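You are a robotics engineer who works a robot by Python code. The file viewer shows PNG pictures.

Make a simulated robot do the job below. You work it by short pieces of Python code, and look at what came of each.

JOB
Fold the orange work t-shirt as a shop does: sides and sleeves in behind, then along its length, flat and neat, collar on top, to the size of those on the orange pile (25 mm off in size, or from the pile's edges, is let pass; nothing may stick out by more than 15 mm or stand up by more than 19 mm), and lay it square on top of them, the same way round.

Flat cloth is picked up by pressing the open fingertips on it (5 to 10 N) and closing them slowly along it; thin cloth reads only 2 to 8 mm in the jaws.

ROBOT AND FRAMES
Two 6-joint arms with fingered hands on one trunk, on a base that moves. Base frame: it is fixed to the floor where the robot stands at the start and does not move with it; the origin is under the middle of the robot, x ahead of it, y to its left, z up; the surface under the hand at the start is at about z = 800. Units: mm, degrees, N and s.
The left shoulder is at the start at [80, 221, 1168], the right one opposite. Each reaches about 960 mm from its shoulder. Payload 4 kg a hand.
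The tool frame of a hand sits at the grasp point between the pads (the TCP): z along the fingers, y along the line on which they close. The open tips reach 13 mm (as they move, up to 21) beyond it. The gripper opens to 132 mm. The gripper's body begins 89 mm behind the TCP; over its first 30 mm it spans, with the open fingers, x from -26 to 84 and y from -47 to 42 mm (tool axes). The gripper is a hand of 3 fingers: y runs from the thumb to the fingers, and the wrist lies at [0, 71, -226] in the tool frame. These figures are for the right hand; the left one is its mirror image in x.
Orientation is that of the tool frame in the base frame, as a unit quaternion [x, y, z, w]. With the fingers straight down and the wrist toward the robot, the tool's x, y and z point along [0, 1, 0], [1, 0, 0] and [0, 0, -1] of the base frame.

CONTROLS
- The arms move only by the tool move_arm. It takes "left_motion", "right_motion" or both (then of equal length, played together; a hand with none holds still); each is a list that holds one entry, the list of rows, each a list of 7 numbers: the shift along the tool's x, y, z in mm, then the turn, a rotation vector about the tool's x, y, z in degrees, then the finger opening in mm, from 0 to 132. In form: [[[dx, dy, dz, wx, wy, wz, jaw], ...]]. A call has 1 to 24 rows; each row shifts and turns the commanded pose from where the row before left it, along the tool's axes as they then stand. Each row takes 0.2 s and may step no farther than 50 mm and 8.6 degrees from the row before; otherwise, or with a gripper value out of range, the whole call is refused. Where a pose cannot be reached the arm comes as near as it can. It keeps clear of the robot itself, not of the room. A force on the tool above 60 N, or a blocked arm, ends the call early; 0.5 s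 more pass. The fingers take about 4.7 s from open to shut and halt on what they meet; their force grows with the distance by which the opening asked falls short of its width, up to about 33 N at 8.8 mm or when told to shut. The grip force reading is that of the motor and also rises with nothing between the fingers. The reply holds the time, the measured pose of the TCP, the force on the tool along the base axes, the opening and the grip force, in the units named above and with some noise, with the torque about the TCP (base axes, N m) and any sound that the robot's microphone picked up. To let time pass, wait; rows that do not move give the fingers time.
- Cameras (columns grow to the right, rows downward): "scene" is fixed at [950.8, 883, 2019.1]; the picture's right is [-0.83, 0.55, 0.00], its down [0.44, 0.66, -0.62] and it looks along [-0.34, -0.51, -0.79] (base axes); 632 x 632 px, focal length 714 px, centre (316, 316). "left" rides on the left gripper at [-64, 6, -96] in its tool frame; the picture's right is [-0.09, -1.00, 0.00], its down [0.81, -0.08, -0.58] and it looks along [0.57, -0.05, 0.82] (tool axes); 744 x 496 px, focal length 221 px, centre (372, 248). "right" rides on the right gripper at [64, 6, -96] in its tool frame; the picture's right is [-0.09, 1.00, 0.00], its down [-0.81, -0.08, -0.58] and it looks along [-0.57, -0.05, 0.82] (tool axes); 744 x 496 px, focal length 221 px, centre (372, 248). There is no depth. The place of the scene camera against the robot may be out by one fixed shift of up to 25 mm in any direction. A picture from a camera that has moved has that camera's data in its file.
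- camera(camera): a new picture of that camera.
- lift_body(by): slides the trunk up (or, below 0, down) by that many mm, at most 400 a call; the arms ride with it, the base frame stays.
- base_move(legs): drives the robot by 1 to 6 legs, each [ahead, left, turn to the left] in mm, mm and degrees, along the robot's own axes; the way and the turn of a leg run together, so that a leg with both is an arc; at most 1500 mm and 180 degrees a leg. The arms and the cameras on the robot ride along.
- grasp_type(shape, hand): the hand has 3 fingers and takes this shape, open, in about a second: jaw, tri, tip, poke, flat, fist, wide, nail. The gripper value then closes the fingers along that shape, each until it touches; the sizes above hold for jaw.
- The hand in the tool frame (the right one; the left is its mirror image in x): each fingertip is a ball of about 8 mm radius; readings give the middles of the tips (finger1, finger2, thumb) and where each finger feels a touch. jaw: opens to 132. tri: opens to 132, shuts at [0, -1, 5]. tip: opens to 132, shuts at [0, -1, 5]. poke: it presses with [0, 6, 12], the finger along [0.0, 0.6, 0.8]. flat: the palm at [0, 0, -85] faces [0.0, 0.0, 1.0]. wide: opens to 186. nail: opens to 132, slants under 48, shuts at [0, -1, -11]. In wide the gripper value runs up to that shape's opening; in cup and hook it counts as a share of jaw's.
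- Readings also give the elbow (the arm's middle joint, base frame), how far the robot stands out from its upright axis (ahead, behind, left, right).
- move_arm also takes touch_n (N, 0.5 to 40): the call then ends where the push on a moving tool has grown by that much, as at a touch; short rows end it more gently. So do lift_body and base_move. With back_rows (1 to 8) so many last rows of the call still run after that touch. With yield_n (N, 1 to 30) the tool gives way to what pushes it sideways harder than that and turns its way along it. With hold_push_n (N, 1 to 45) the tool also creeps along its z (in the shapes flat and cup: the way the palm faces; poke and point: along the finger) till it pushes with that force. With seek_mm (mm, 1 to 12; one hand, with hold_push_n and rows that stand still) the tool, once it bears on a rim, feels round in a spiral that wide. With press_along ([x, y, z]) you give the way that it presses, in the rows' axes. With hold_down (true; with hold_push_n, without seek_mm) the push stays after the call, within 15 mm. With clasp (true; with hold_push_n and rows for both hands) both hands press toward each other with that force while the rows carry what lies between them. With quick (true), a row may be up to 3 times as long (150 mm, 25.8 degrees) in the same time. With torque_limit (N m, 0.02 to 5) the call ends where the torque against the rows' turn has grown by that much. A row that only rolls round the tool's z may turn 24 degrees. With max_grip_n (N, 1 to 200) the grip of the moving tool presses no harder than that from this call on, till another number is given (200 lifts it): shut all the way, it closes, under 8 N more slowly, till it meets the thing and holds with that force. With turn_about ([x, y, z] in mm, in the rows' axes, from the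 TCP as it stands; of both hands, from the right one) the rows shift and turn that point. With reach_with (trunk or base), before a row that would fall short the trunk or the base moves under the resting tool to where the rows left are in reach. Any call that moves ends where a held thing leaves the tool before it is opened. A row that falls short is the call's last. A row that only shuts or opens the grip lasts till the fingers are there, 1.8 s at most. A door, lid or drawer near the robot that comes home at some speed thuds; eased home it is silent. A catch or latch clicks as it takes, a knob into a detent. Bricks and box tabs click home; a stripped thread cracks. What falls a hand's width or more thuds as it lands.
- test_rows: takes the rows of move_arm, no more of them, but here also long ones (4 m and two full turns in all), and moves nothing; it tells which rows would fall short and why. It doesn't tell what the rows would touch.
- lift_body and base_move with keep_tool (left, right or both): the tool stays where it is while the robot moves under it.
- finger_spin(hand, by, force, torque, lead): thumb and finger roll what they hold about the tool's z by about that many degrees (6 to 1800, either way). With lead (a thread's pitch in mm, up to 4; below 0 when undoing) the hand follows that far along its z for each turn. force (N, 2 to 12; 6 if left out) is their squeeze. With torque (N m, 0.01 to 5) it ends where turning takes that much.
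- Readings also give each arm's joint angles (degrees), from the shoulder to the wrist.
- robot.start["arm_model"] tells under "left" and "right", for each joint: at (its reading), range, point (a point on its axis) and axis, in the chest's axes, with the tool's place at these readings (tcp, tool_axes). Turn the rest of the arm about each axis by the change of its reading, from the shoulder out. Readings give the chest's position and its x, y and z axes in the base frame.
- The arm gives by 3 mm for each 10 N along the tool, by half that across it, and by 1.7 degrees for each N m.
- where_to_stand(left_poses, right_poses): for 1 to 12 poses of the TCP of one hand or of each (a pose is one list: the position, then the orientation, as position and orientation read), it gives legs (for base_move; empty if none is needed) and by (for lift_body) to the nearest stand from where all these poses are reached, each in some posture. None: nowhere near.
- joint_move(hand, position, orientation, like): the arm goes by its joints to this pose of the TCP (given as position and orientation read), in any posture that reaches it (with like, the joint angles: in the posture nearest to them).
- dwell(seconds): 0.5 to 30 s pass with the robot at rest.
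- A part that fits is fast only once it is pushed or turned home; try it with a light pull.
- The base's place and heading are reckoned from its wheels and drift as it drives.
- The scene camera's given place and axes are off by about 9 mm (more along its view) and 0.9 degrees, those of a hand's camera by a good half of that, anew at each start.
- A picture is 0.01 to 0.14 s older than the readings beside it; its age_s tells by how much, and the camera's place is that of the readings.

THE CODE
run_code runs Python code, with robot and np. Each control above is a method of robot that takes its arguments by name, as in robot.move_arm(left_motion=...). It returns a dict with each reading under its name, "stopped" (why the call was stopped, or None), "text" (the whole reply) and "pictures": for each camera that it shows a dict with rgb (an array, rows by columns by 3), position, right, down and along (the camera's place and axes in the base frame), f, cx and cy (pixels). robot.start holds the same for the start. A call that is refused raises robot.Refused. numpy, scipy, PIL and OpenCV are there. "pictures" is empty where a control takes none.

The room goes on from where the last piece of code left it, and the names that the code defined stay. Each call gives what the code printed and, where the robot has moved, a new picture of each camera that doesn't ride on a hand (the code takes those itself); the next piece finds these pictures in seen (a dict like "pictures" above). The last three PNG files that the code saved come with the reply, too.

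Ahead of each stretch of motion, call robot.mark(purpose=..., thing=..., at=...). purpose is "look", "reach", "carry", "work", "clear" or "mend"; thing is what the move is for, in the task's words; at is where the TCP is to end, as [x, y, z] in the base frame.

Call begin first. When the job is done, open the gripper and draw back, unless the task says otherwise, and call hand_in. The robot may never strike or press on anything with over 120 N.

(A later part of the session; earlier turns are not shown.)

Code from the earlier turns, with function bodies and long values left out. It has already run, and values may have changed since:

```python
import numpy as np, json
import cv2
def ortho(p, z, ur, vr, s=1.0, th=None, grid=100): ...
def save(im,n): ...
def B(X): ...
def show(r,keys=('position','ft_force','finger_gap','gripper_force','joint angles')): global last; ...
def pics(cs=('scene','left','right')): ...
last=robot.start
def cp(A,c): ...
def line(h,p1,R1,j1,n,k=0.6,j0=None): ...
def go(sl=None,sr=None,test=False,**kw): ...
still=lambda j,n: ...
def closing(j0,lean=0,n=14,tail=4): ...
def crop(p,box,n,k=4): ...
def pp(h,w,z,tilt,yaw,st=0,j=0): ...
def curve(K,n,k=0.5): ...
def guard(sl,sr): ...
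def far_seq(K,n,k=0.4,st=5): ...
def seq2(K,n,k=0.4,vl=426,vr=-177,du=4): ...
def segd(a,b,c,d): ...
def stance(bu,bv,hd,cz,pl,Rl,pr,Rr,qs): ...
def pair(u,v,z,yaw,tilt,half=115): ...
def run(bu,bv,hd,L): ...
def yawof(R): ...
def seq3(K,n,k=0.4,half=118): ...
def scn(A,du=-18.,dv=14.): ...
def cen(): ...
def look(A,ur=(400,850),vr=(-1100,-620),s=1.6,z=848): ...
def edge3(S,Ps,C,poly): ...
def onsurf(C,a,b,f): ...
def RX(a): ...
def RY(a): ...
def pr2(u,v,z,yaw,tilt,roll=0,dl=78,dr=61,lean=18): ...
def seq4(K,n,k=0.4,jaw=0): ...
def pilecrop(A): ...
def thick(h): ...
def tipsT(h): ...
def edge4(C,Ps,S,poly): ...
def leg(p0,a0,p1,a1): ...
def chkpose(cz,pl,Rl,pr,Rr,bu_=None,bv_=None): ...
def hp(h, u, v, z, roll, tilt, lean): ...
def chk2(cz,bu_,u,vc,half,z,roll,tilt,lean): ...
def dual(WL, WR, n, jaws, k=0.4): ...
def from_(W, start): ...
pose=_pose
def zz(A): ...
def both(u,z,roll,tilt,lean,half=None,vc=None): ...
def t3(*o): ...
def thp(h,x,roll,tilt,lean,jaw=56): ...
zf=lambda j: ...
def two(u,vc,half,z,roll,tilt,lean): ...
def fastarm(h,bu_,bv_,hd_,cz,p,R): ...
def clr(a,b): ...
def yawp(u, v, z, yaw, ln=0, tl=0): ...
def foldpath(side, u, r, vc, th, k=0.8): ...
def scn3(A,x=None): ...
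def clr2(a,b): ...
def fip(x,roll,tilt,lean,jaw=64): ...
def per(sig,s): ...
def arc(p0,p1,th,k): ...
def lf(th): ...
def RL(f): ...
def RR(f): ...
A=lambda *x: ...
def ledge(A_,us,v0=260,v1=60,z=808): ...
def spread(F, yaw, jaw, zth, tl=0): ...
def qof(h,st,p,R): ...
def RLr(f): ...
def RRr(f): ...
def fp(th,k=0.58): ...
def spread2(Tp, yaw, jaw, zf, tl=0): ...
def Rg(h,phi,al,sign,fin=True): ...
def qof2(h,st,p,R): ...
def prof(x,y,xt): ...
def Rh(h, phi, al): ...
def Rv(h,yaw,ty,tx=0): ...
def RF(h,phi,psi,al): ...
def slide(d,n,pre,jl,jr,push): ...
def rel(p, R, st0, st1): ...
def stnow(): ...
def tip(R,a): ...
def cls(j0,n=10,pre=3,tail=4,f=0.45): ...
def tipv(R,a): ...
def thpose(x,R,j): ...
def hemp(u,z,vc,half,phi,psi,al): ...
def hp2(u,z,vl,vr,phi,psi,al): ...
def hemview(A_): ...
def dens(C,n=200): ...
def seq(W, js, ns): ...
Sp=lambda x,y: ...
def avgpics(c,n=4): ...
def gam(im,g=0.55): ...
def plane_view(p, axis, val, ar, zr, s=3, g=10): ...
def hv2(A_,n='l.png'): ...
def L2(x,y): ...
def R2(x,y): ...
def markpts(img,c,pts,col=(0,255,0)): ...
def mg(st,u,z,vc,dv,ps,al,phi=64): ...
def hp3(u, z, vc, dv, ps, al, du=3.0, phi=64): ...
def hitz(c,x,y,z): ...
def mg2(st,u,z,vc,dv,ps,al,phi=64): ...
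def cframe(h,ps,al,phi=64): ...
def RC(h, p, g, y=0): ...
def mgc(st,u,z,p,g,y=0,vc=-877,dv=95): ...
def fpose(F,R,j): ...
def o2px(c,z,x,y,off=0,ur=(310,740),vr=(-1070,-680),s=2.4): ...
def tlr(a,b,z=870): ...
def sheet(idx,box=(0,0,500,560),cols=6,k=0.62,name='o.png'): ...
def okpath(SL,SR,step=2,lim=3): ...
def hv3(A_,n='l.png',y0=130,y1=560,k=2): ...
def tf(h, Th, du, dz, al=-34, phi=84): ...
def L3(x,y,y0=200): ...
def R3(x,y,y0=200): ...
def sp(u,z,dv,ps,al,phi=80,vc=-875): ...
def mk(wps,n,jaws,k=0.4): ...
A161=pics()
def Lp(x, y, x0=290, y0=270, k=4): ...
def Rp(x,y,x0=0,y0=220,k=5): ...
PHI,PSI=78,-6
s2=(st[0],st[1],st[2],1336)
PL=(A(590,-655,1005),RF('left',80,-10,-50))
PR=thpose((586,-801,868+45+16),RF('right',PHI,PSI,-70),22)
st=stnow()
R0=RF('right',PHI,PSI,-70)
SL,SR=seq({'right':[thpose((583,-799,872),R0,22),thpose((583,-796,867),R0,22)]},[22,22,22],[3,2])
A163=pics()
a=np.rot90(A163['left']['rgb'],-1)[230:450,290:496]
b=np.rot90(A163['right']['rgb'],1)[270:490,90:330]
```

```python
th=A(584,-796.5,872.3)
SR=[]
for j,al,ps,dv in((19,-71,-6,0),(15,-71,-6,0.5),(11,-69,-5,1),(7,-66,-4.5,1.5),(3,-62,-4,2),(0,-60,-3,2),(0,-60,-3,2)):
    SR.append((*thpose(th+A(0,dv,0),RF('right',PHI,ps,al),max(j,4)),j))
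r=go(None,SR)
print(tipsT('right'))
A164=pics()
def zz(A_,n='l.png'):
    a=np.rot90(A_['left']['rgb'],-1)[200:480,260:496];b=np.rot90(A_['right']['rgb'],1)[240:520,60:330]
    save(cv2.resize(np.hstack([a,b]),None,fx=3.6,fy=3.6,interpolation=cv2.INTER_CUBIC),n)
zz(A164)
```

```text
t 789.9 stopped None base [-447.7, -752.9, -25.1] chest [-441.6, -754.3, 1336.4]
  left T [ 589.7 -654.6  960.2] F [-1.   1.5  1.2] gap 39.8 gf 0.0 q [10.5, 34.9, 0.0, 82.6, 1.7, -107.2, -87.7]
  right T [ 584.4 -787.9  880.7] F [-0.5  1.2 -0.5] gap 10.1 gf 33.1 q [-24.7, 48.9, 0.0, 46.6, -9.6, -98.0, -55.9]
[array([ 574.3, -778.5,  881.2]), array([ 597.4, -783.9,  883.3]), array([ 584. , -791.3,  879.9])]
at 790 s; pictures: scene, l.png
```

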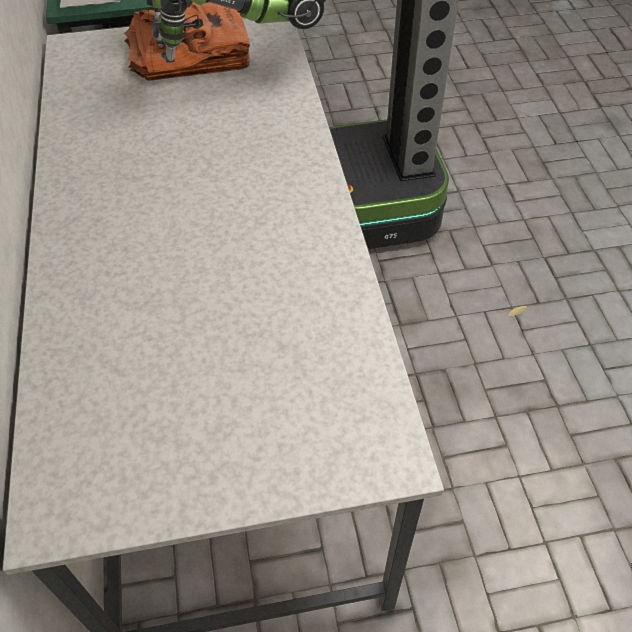

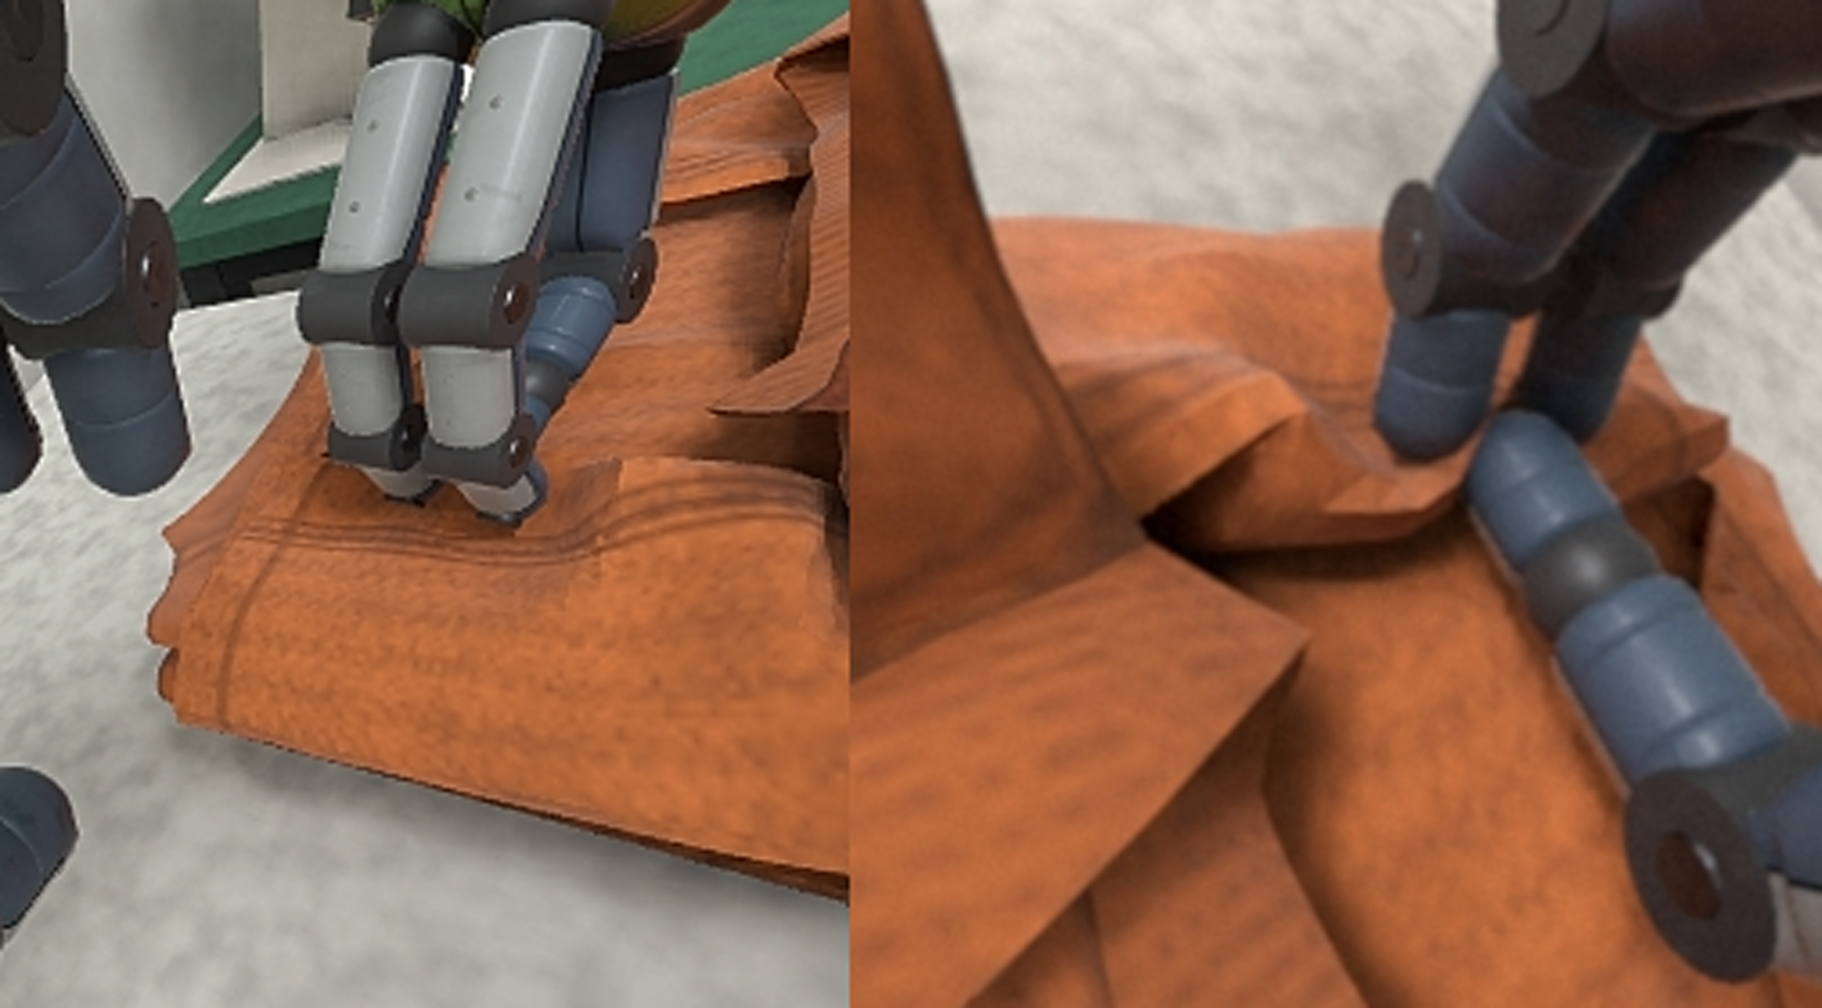

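```python
print(last['time'] if 'time' in last else '', pose(last,'right')[0], last['right_finger_gap'])
p0,R0=pose(last,'right')
SL,SR=seq({'right':[(p0+A(0,-6,14),RF('right',PHI,-3,-58)),(p0+A(-2,-32,26),RF('right',PHI-3,-3,-55))]},[0,0,0],[3,4])
r=go(None,SR)
A165=pics();hv3(A165,y0=160,y1=620)
```

```text
789.9 [ 584.4 -787.9  880.7] 10.1
t 792.5 stopped None base [-447.7, -752.9, -25.1] chest [-441.6, -754.2, 1336.4]
  left T [ 589.7 -654.6  960.1] F [-1.1  1.7  1.4] gap 39.8 gf 0.0 q [10.5, 34.9, 0.0, 82.6, 1.7, -107.2, -87.7]
  right T [ 583.1 -820.1  906.3] F [-0.9  1.1 -0.2] gap 8.6 gf 33.5 q [-20.6, 43.3, 0.0, 60.1, -5.0, -103.3, -57.4]
at 793 s; pictures: scene, l.png
```

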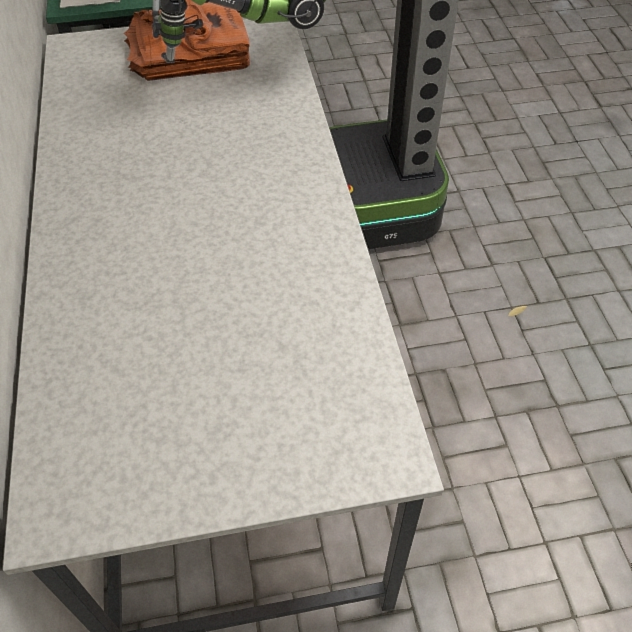

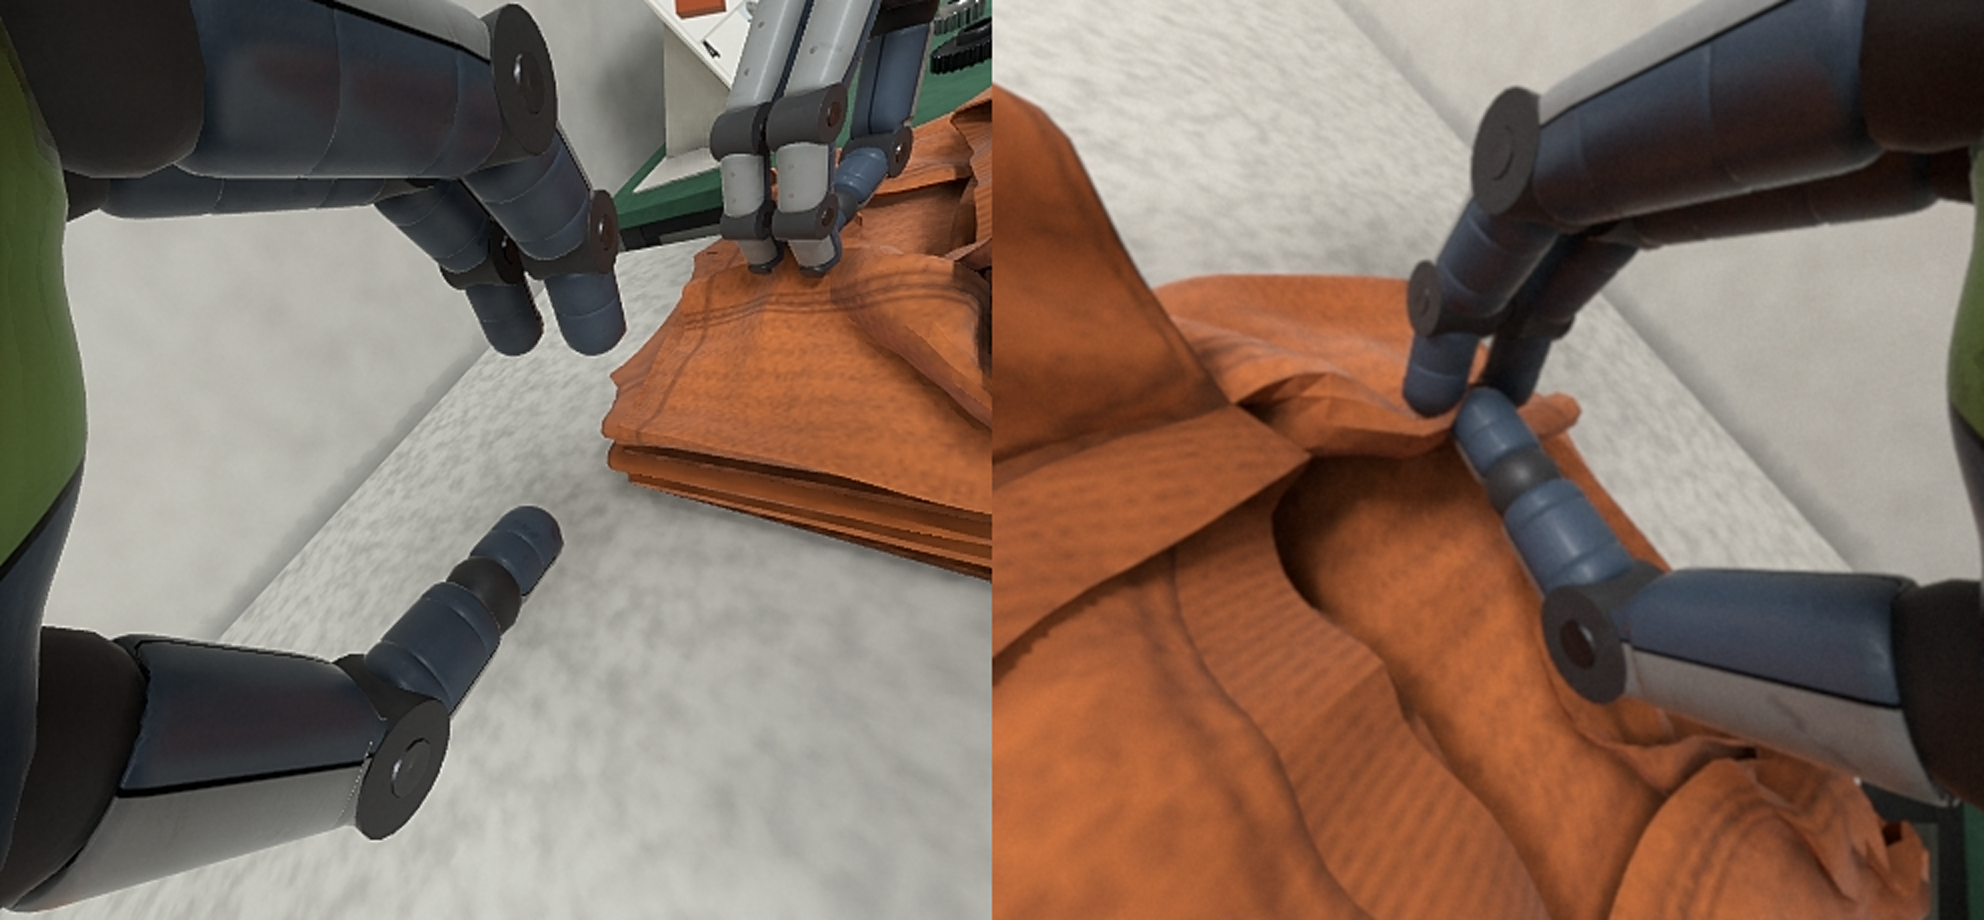

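```python
def sview(n='s.png',box=(110,0,290,100),k=7,N=6):
    sc=avgpics('scene',N).astype(np.uint8);crop({'rgb':sc},box,n,k);return sc
sc=sview()
save(ortho(cp(A165,'left'),862,(440,740),(-900,-660),3,grid=20),'o.png')
a=np.rot90(A165['left']['rgb'],-1)[230:470,280:496]
save(cv2.resize(a,None,fx=4.5,fy=4.5,interpolation=cv2.INTER_CUBIC),'l.png')
```

```text
at 798 s; pictures: s.png, o.png, l.png
```

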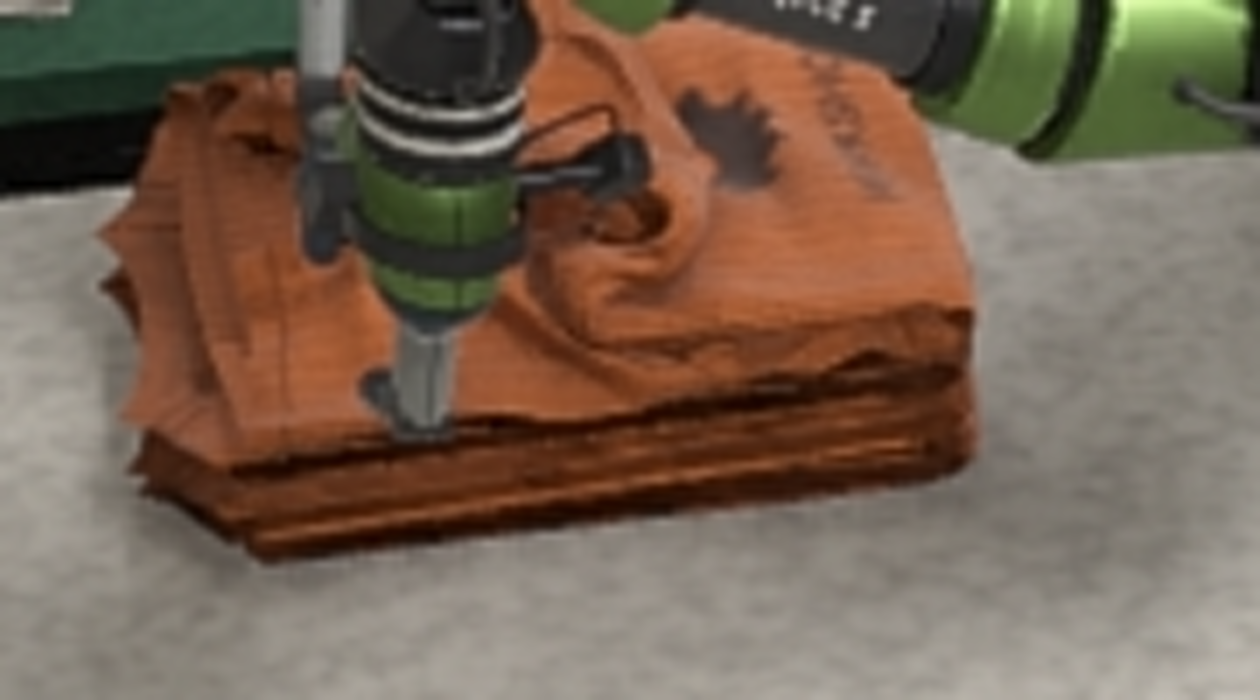

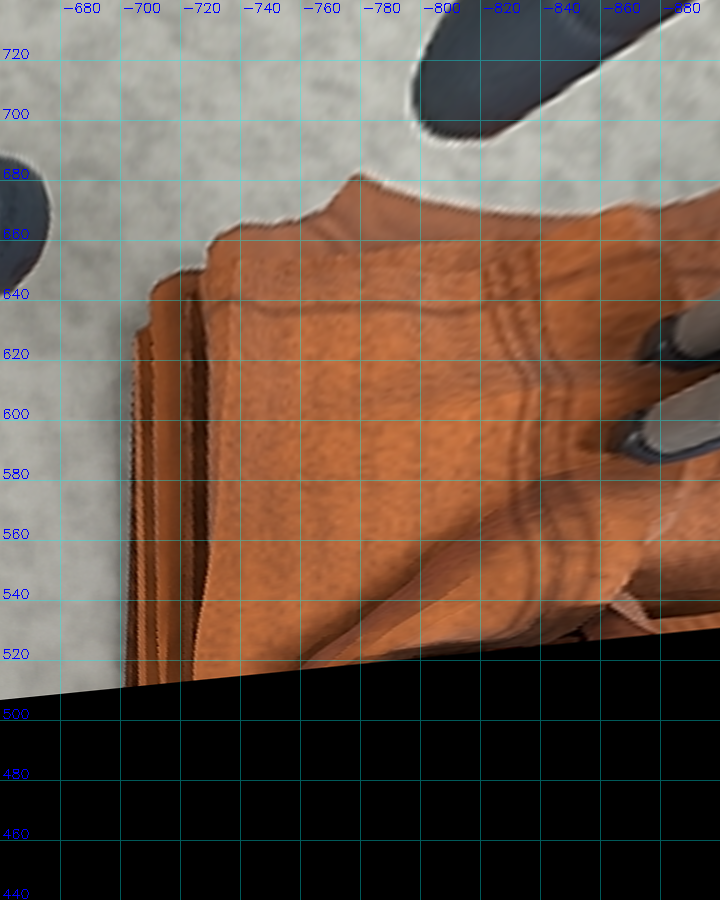

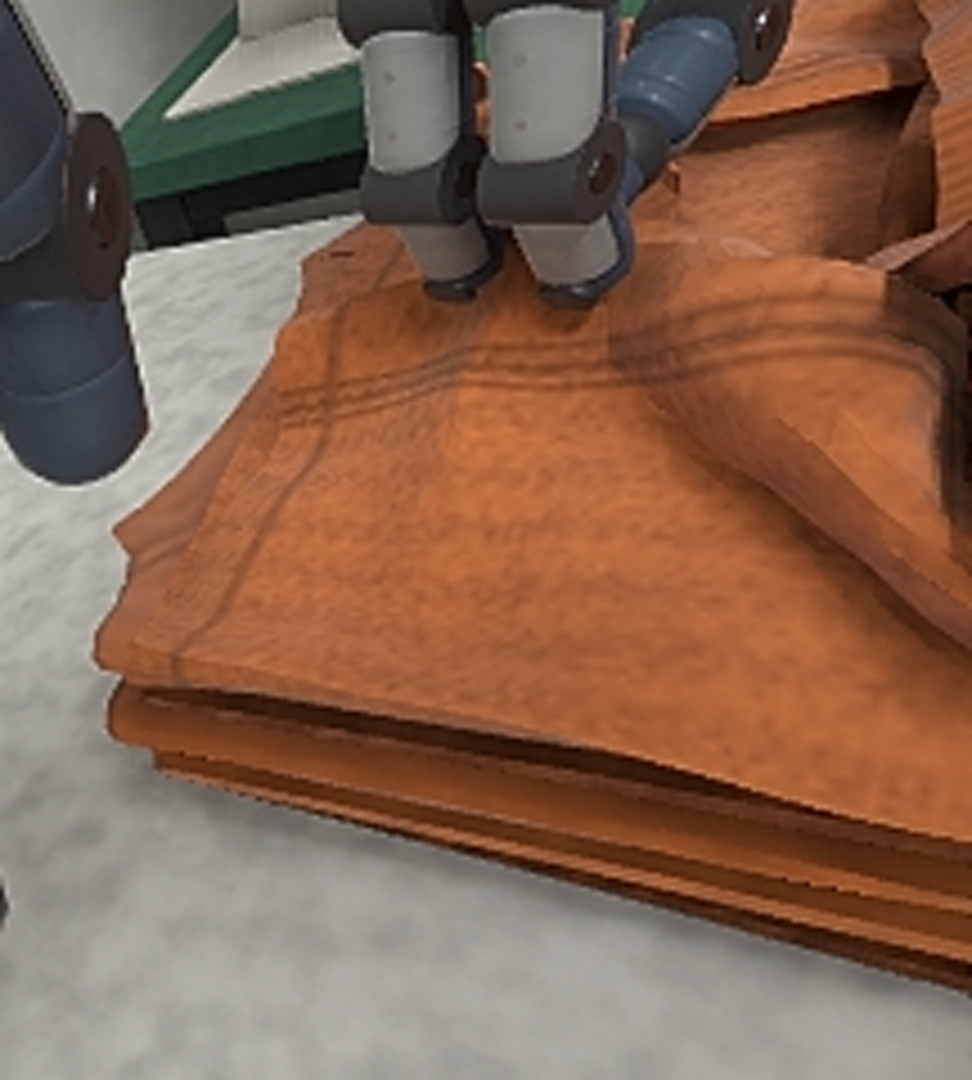

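```python
a=ortho(cp(A164,'right'),868,(480,700),(-1060,-720),2.6,grid=20);b=ortho(cp(A165,'right'),868,(480,700),(-1060,-720),2.6,grid=20);c=ortho(cp(A161,'right'),868,(480,700),(-1060,-720),2.6,grid=20)
save(np.vstack([a,b,c]),'o.png')
x=[cv2.resize(k['scene']['rgb'][0:95,115:265],None,fx=6,fy=6,interpolation=cv2.INTER_CUBIC) for k in (A161,A164,A165)]
save(np.vstack(x),'s.png')
```

```text
at 798 s; pictures: o.png, s.png
```

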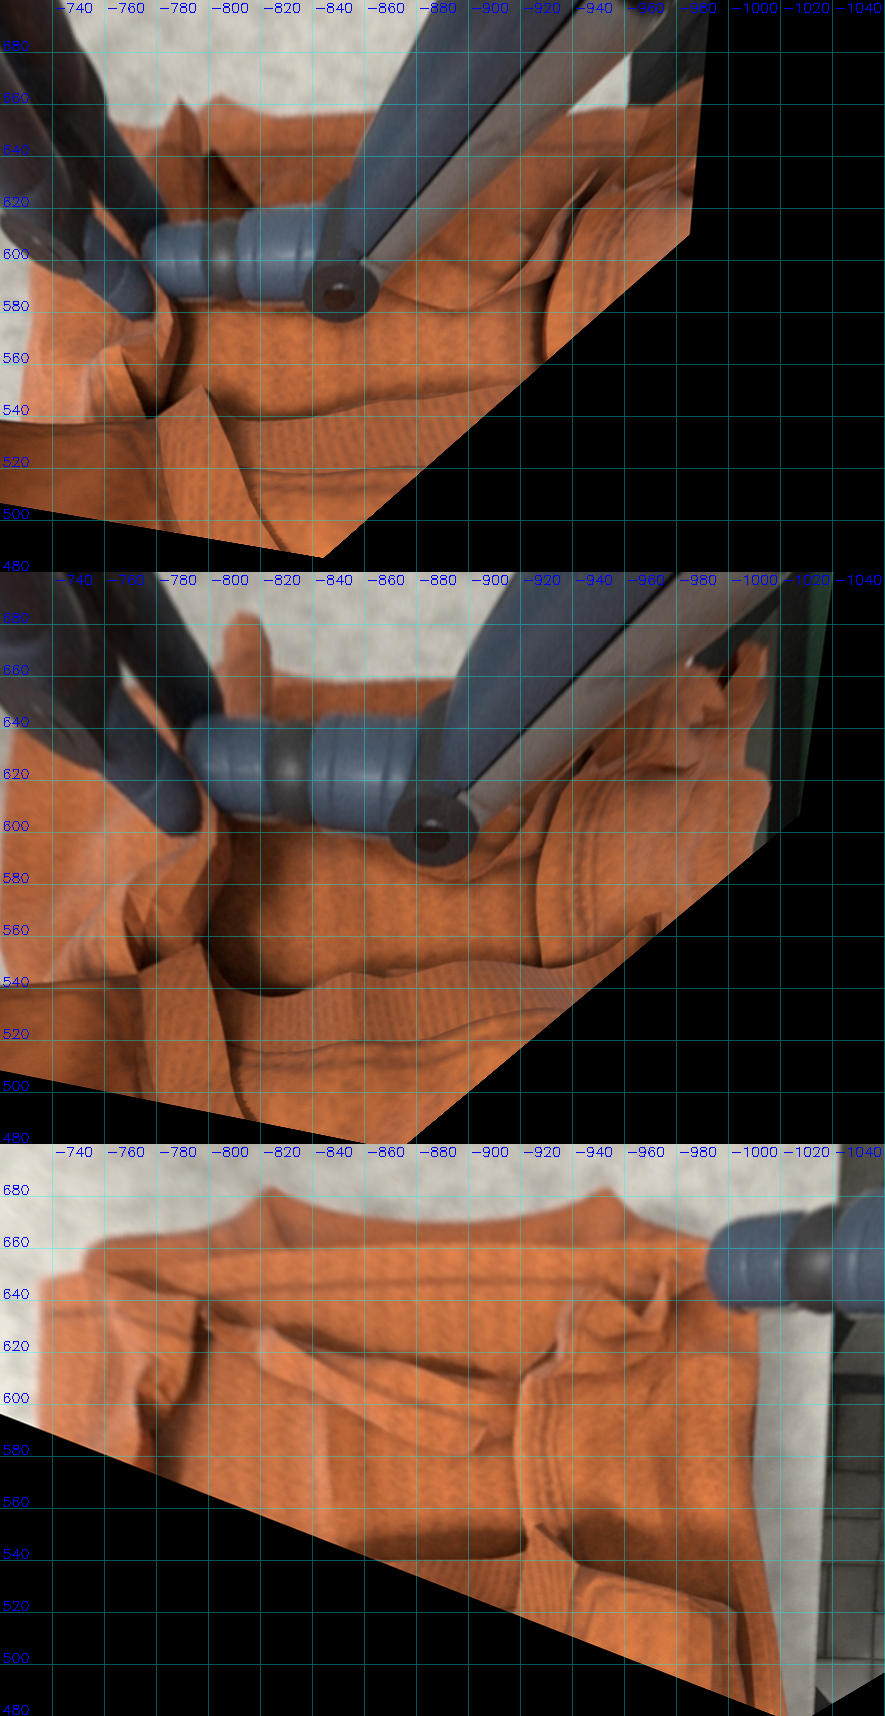

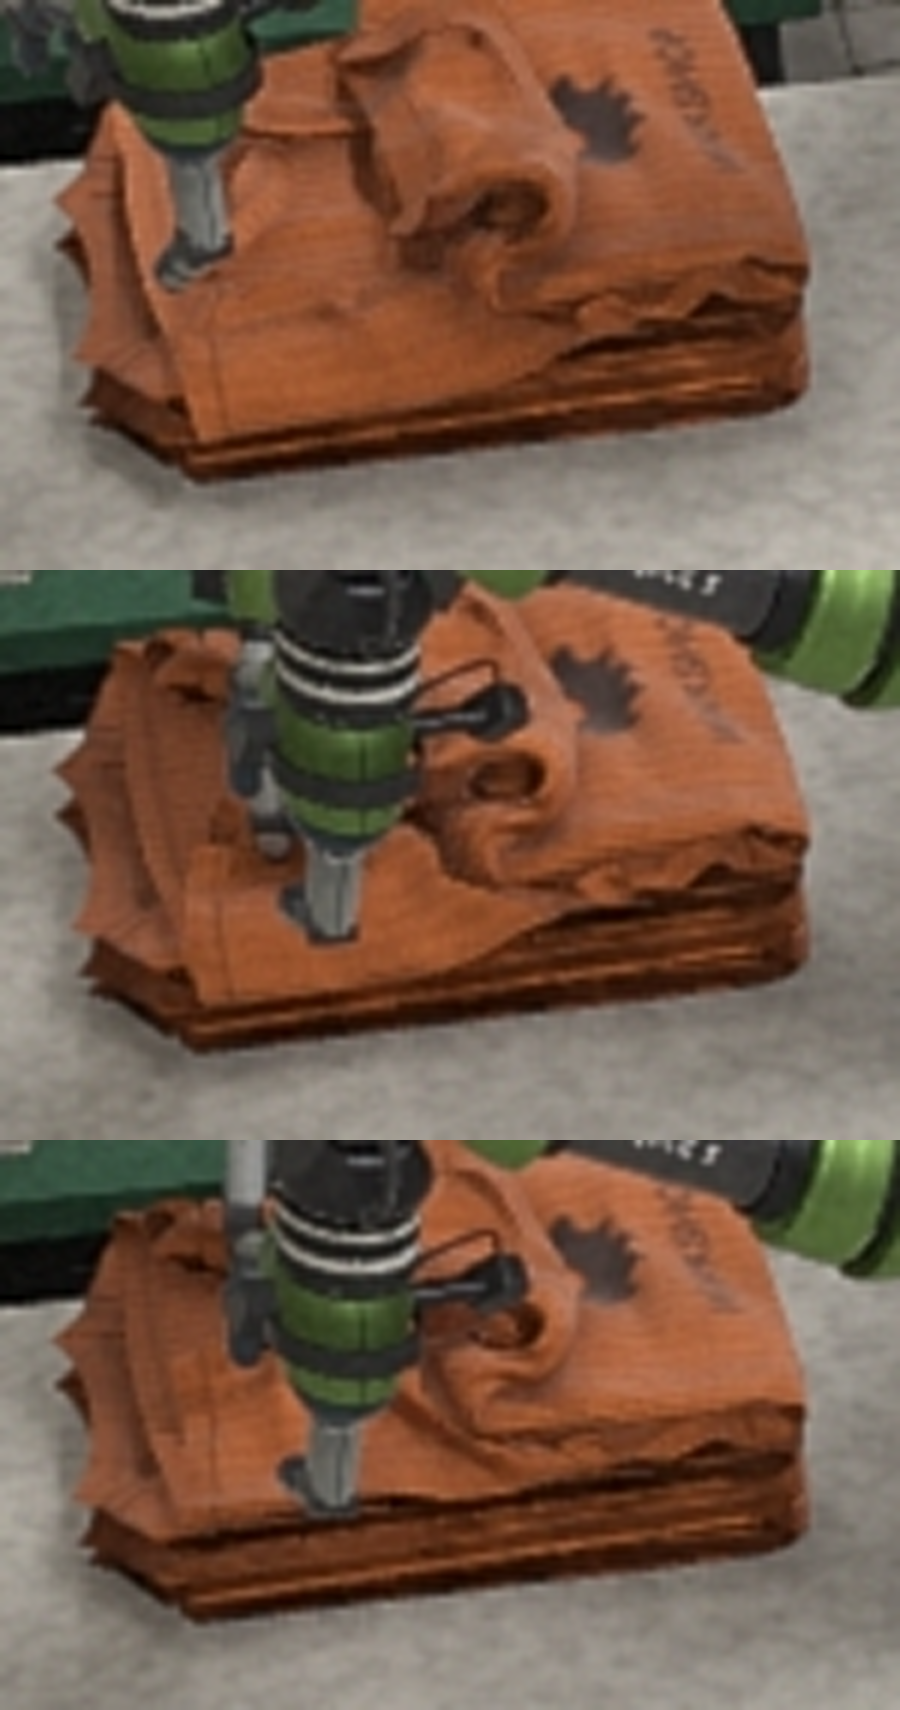

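```python
p0,R0=pose(last,'right')
SL,SR=seq({'right':[(A(582,-846,902),RF('right',PHI-6,-2,-54)),(A(581,-862,889),RF('right',PHI-8,0,-53))]},[0,0,0],[4,4])
r=go(None,SR)
A166=pics();hv3(A166,y0=160,y1=620)
sc=sview()
save(ortho(cp(A166,'left'),862,(480,700),(-900,-680),3,grid=20),'o.png')
```

```text
t 803.3 stopped None base [-447.7, -752.9, -25.1] chest [-441.7, -754.5, 1336.3]
  left T [ 589.7 -654.9  960.1] F [-0.8  1.8  1.6] gap 39.8 gf 0.1 q [10.5, 34.9, 0.0, 82.6, 1.7, -107.2, -87.7]
  right T [ 581.4 -861.6  888.9] F [-0.8  1.2  0.1] gap 8.6 gf 33.3 q [-16.6, 40.3, 0.0, 62.5, -2.7, -104.2, -55.9]
at 803 s; pictures: scene, l.png, s.png, o.png
```

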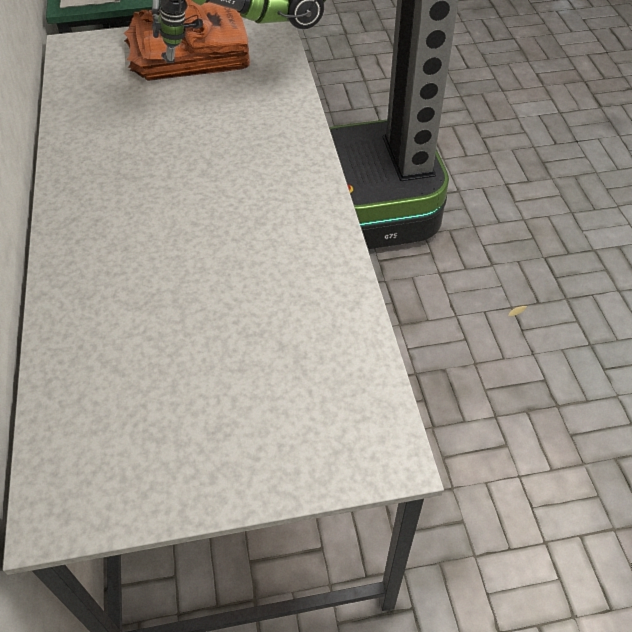

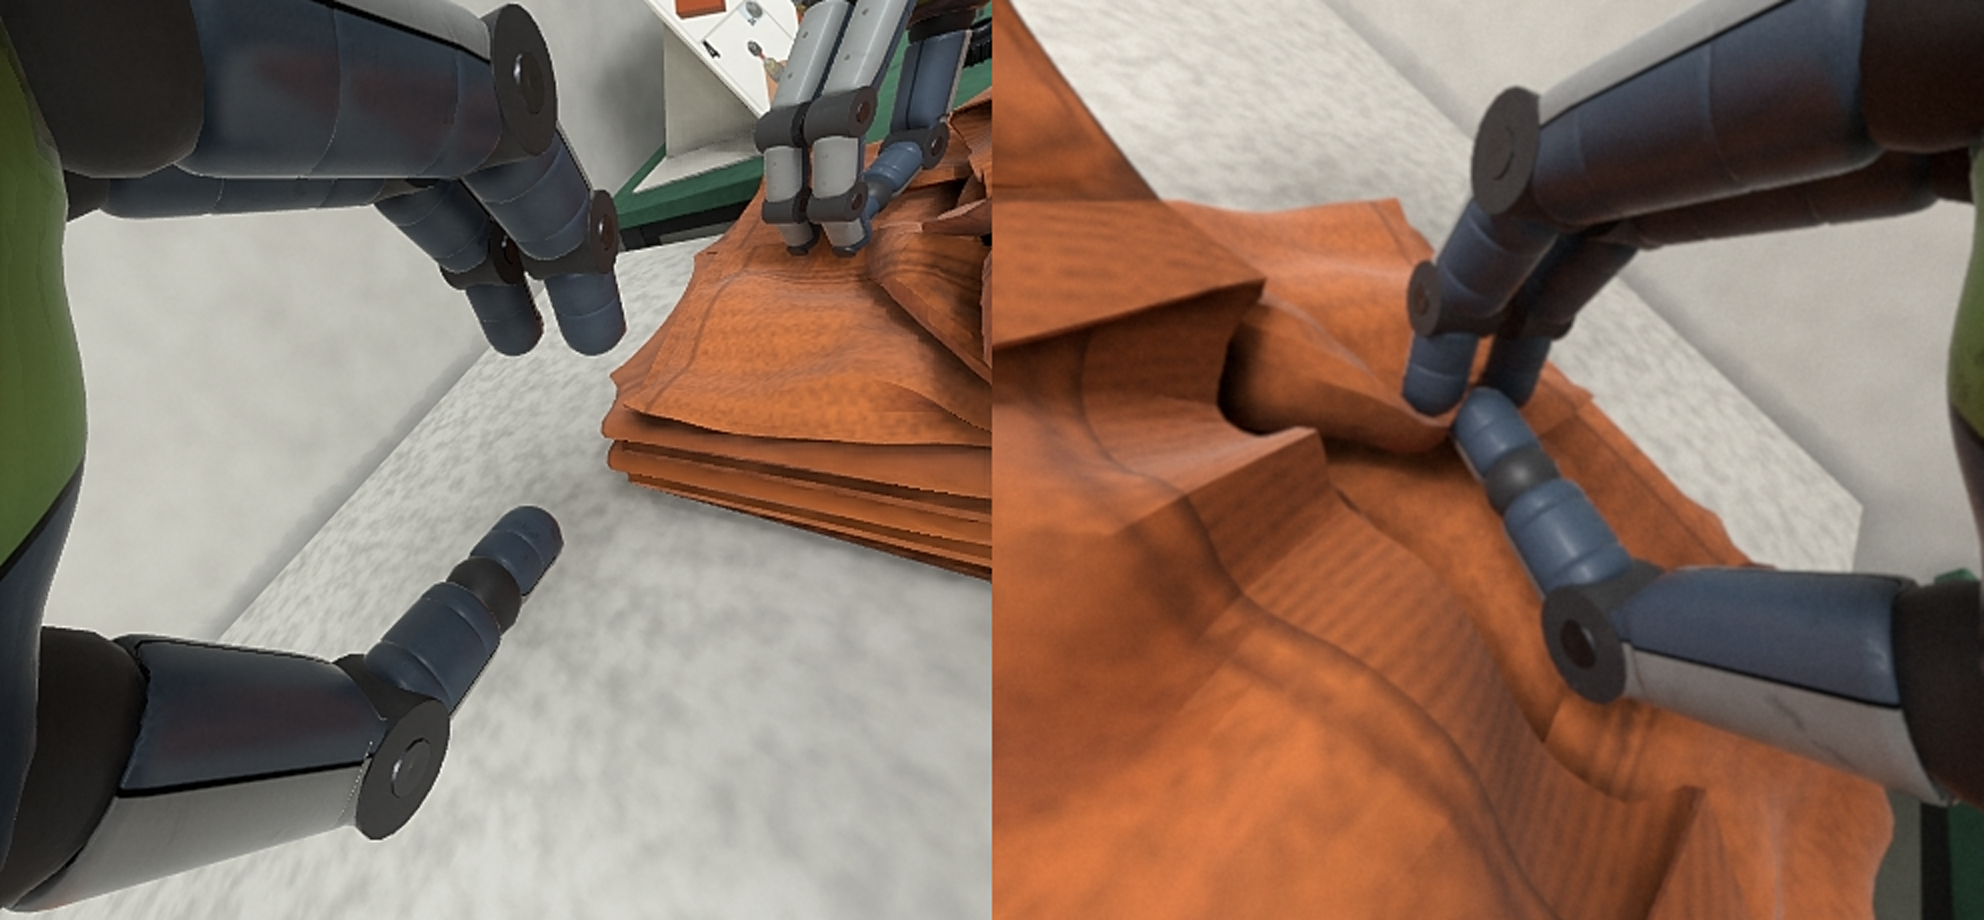

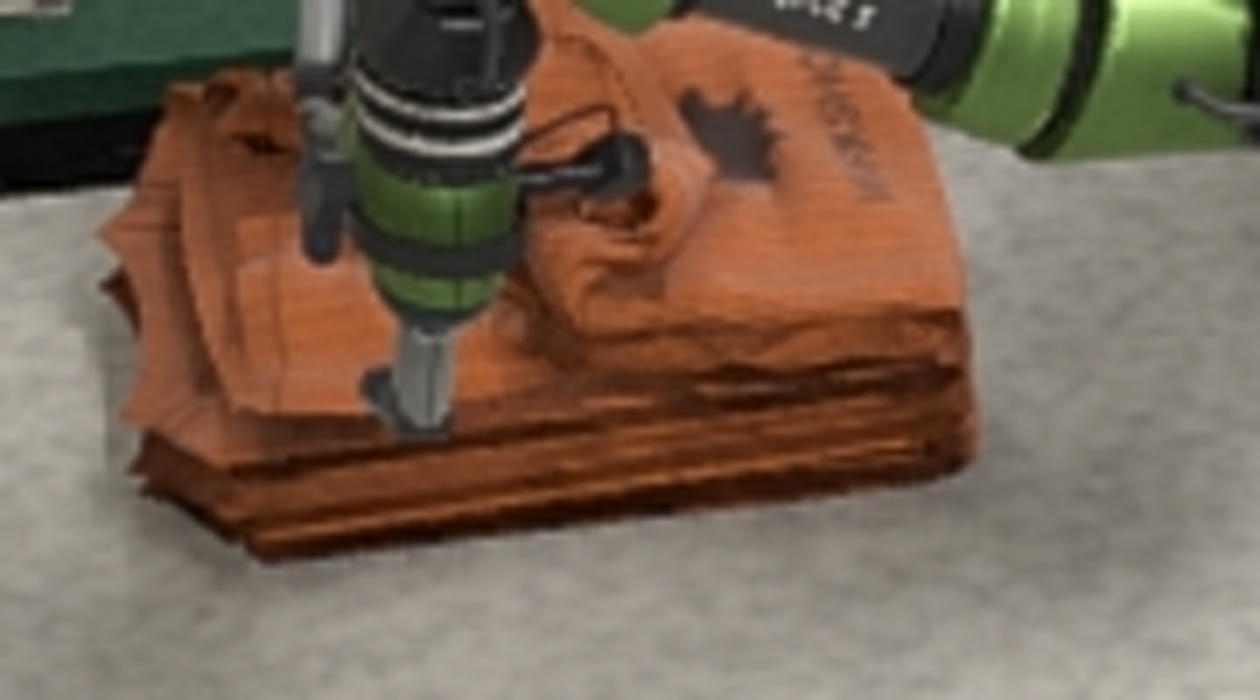

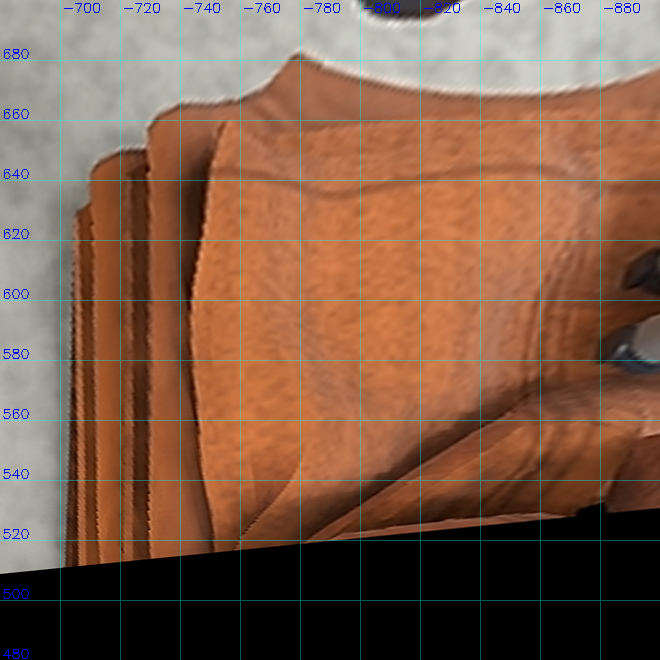

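```python
R0=RF('right',PHI-8,0,-53)
W=[(A(582,-858,883),R0),(A(582,-862,888),R0),(A(592,-876,906),R0),(A(618,-905,960),RF('right',72,0,-55))]
SL,SR=seq({'right':W},[0,0,16,26,50],[2,3,2,5])
print(okpath(None,SR))
r=go(None,SR)
A167=pics();hv3(A167,y0=160,y1=640)
sc=sview()
save(np.hstack([ortho(cp(A167,'left'),868,(480,700),(-1040,-700),2.6,grid=20),ortho(cp(A167,'right'),868,(480,700),(-1040,-700),2.6,grid=20)]),'o.png')
```

```text
[] [13, 14, 13, 11, 10, 8, 7]
True
t 806.4 stopped None base [-447.7, -752.9, -25.1] chest [-441.5, -754.7, 1336.3]
  left T [ 589.7 -655.   960.1] F [-0.9  1.6  1.2] gap 39.8 gf 0.2 q [10.5, 34.9, 0.0, 82.6, 1.7, -107.3, -87.7]
  right T [ 618.  -905.7  960.1] F [-0.6  1.7 -0.1] gap 49.0 gf 0.0 q [-12.3, 49.5, 0.0, 58.0, -4.5, -109.8, -63.2]
at 806 s; pictures: scene, l.png, s.png, o.png
```

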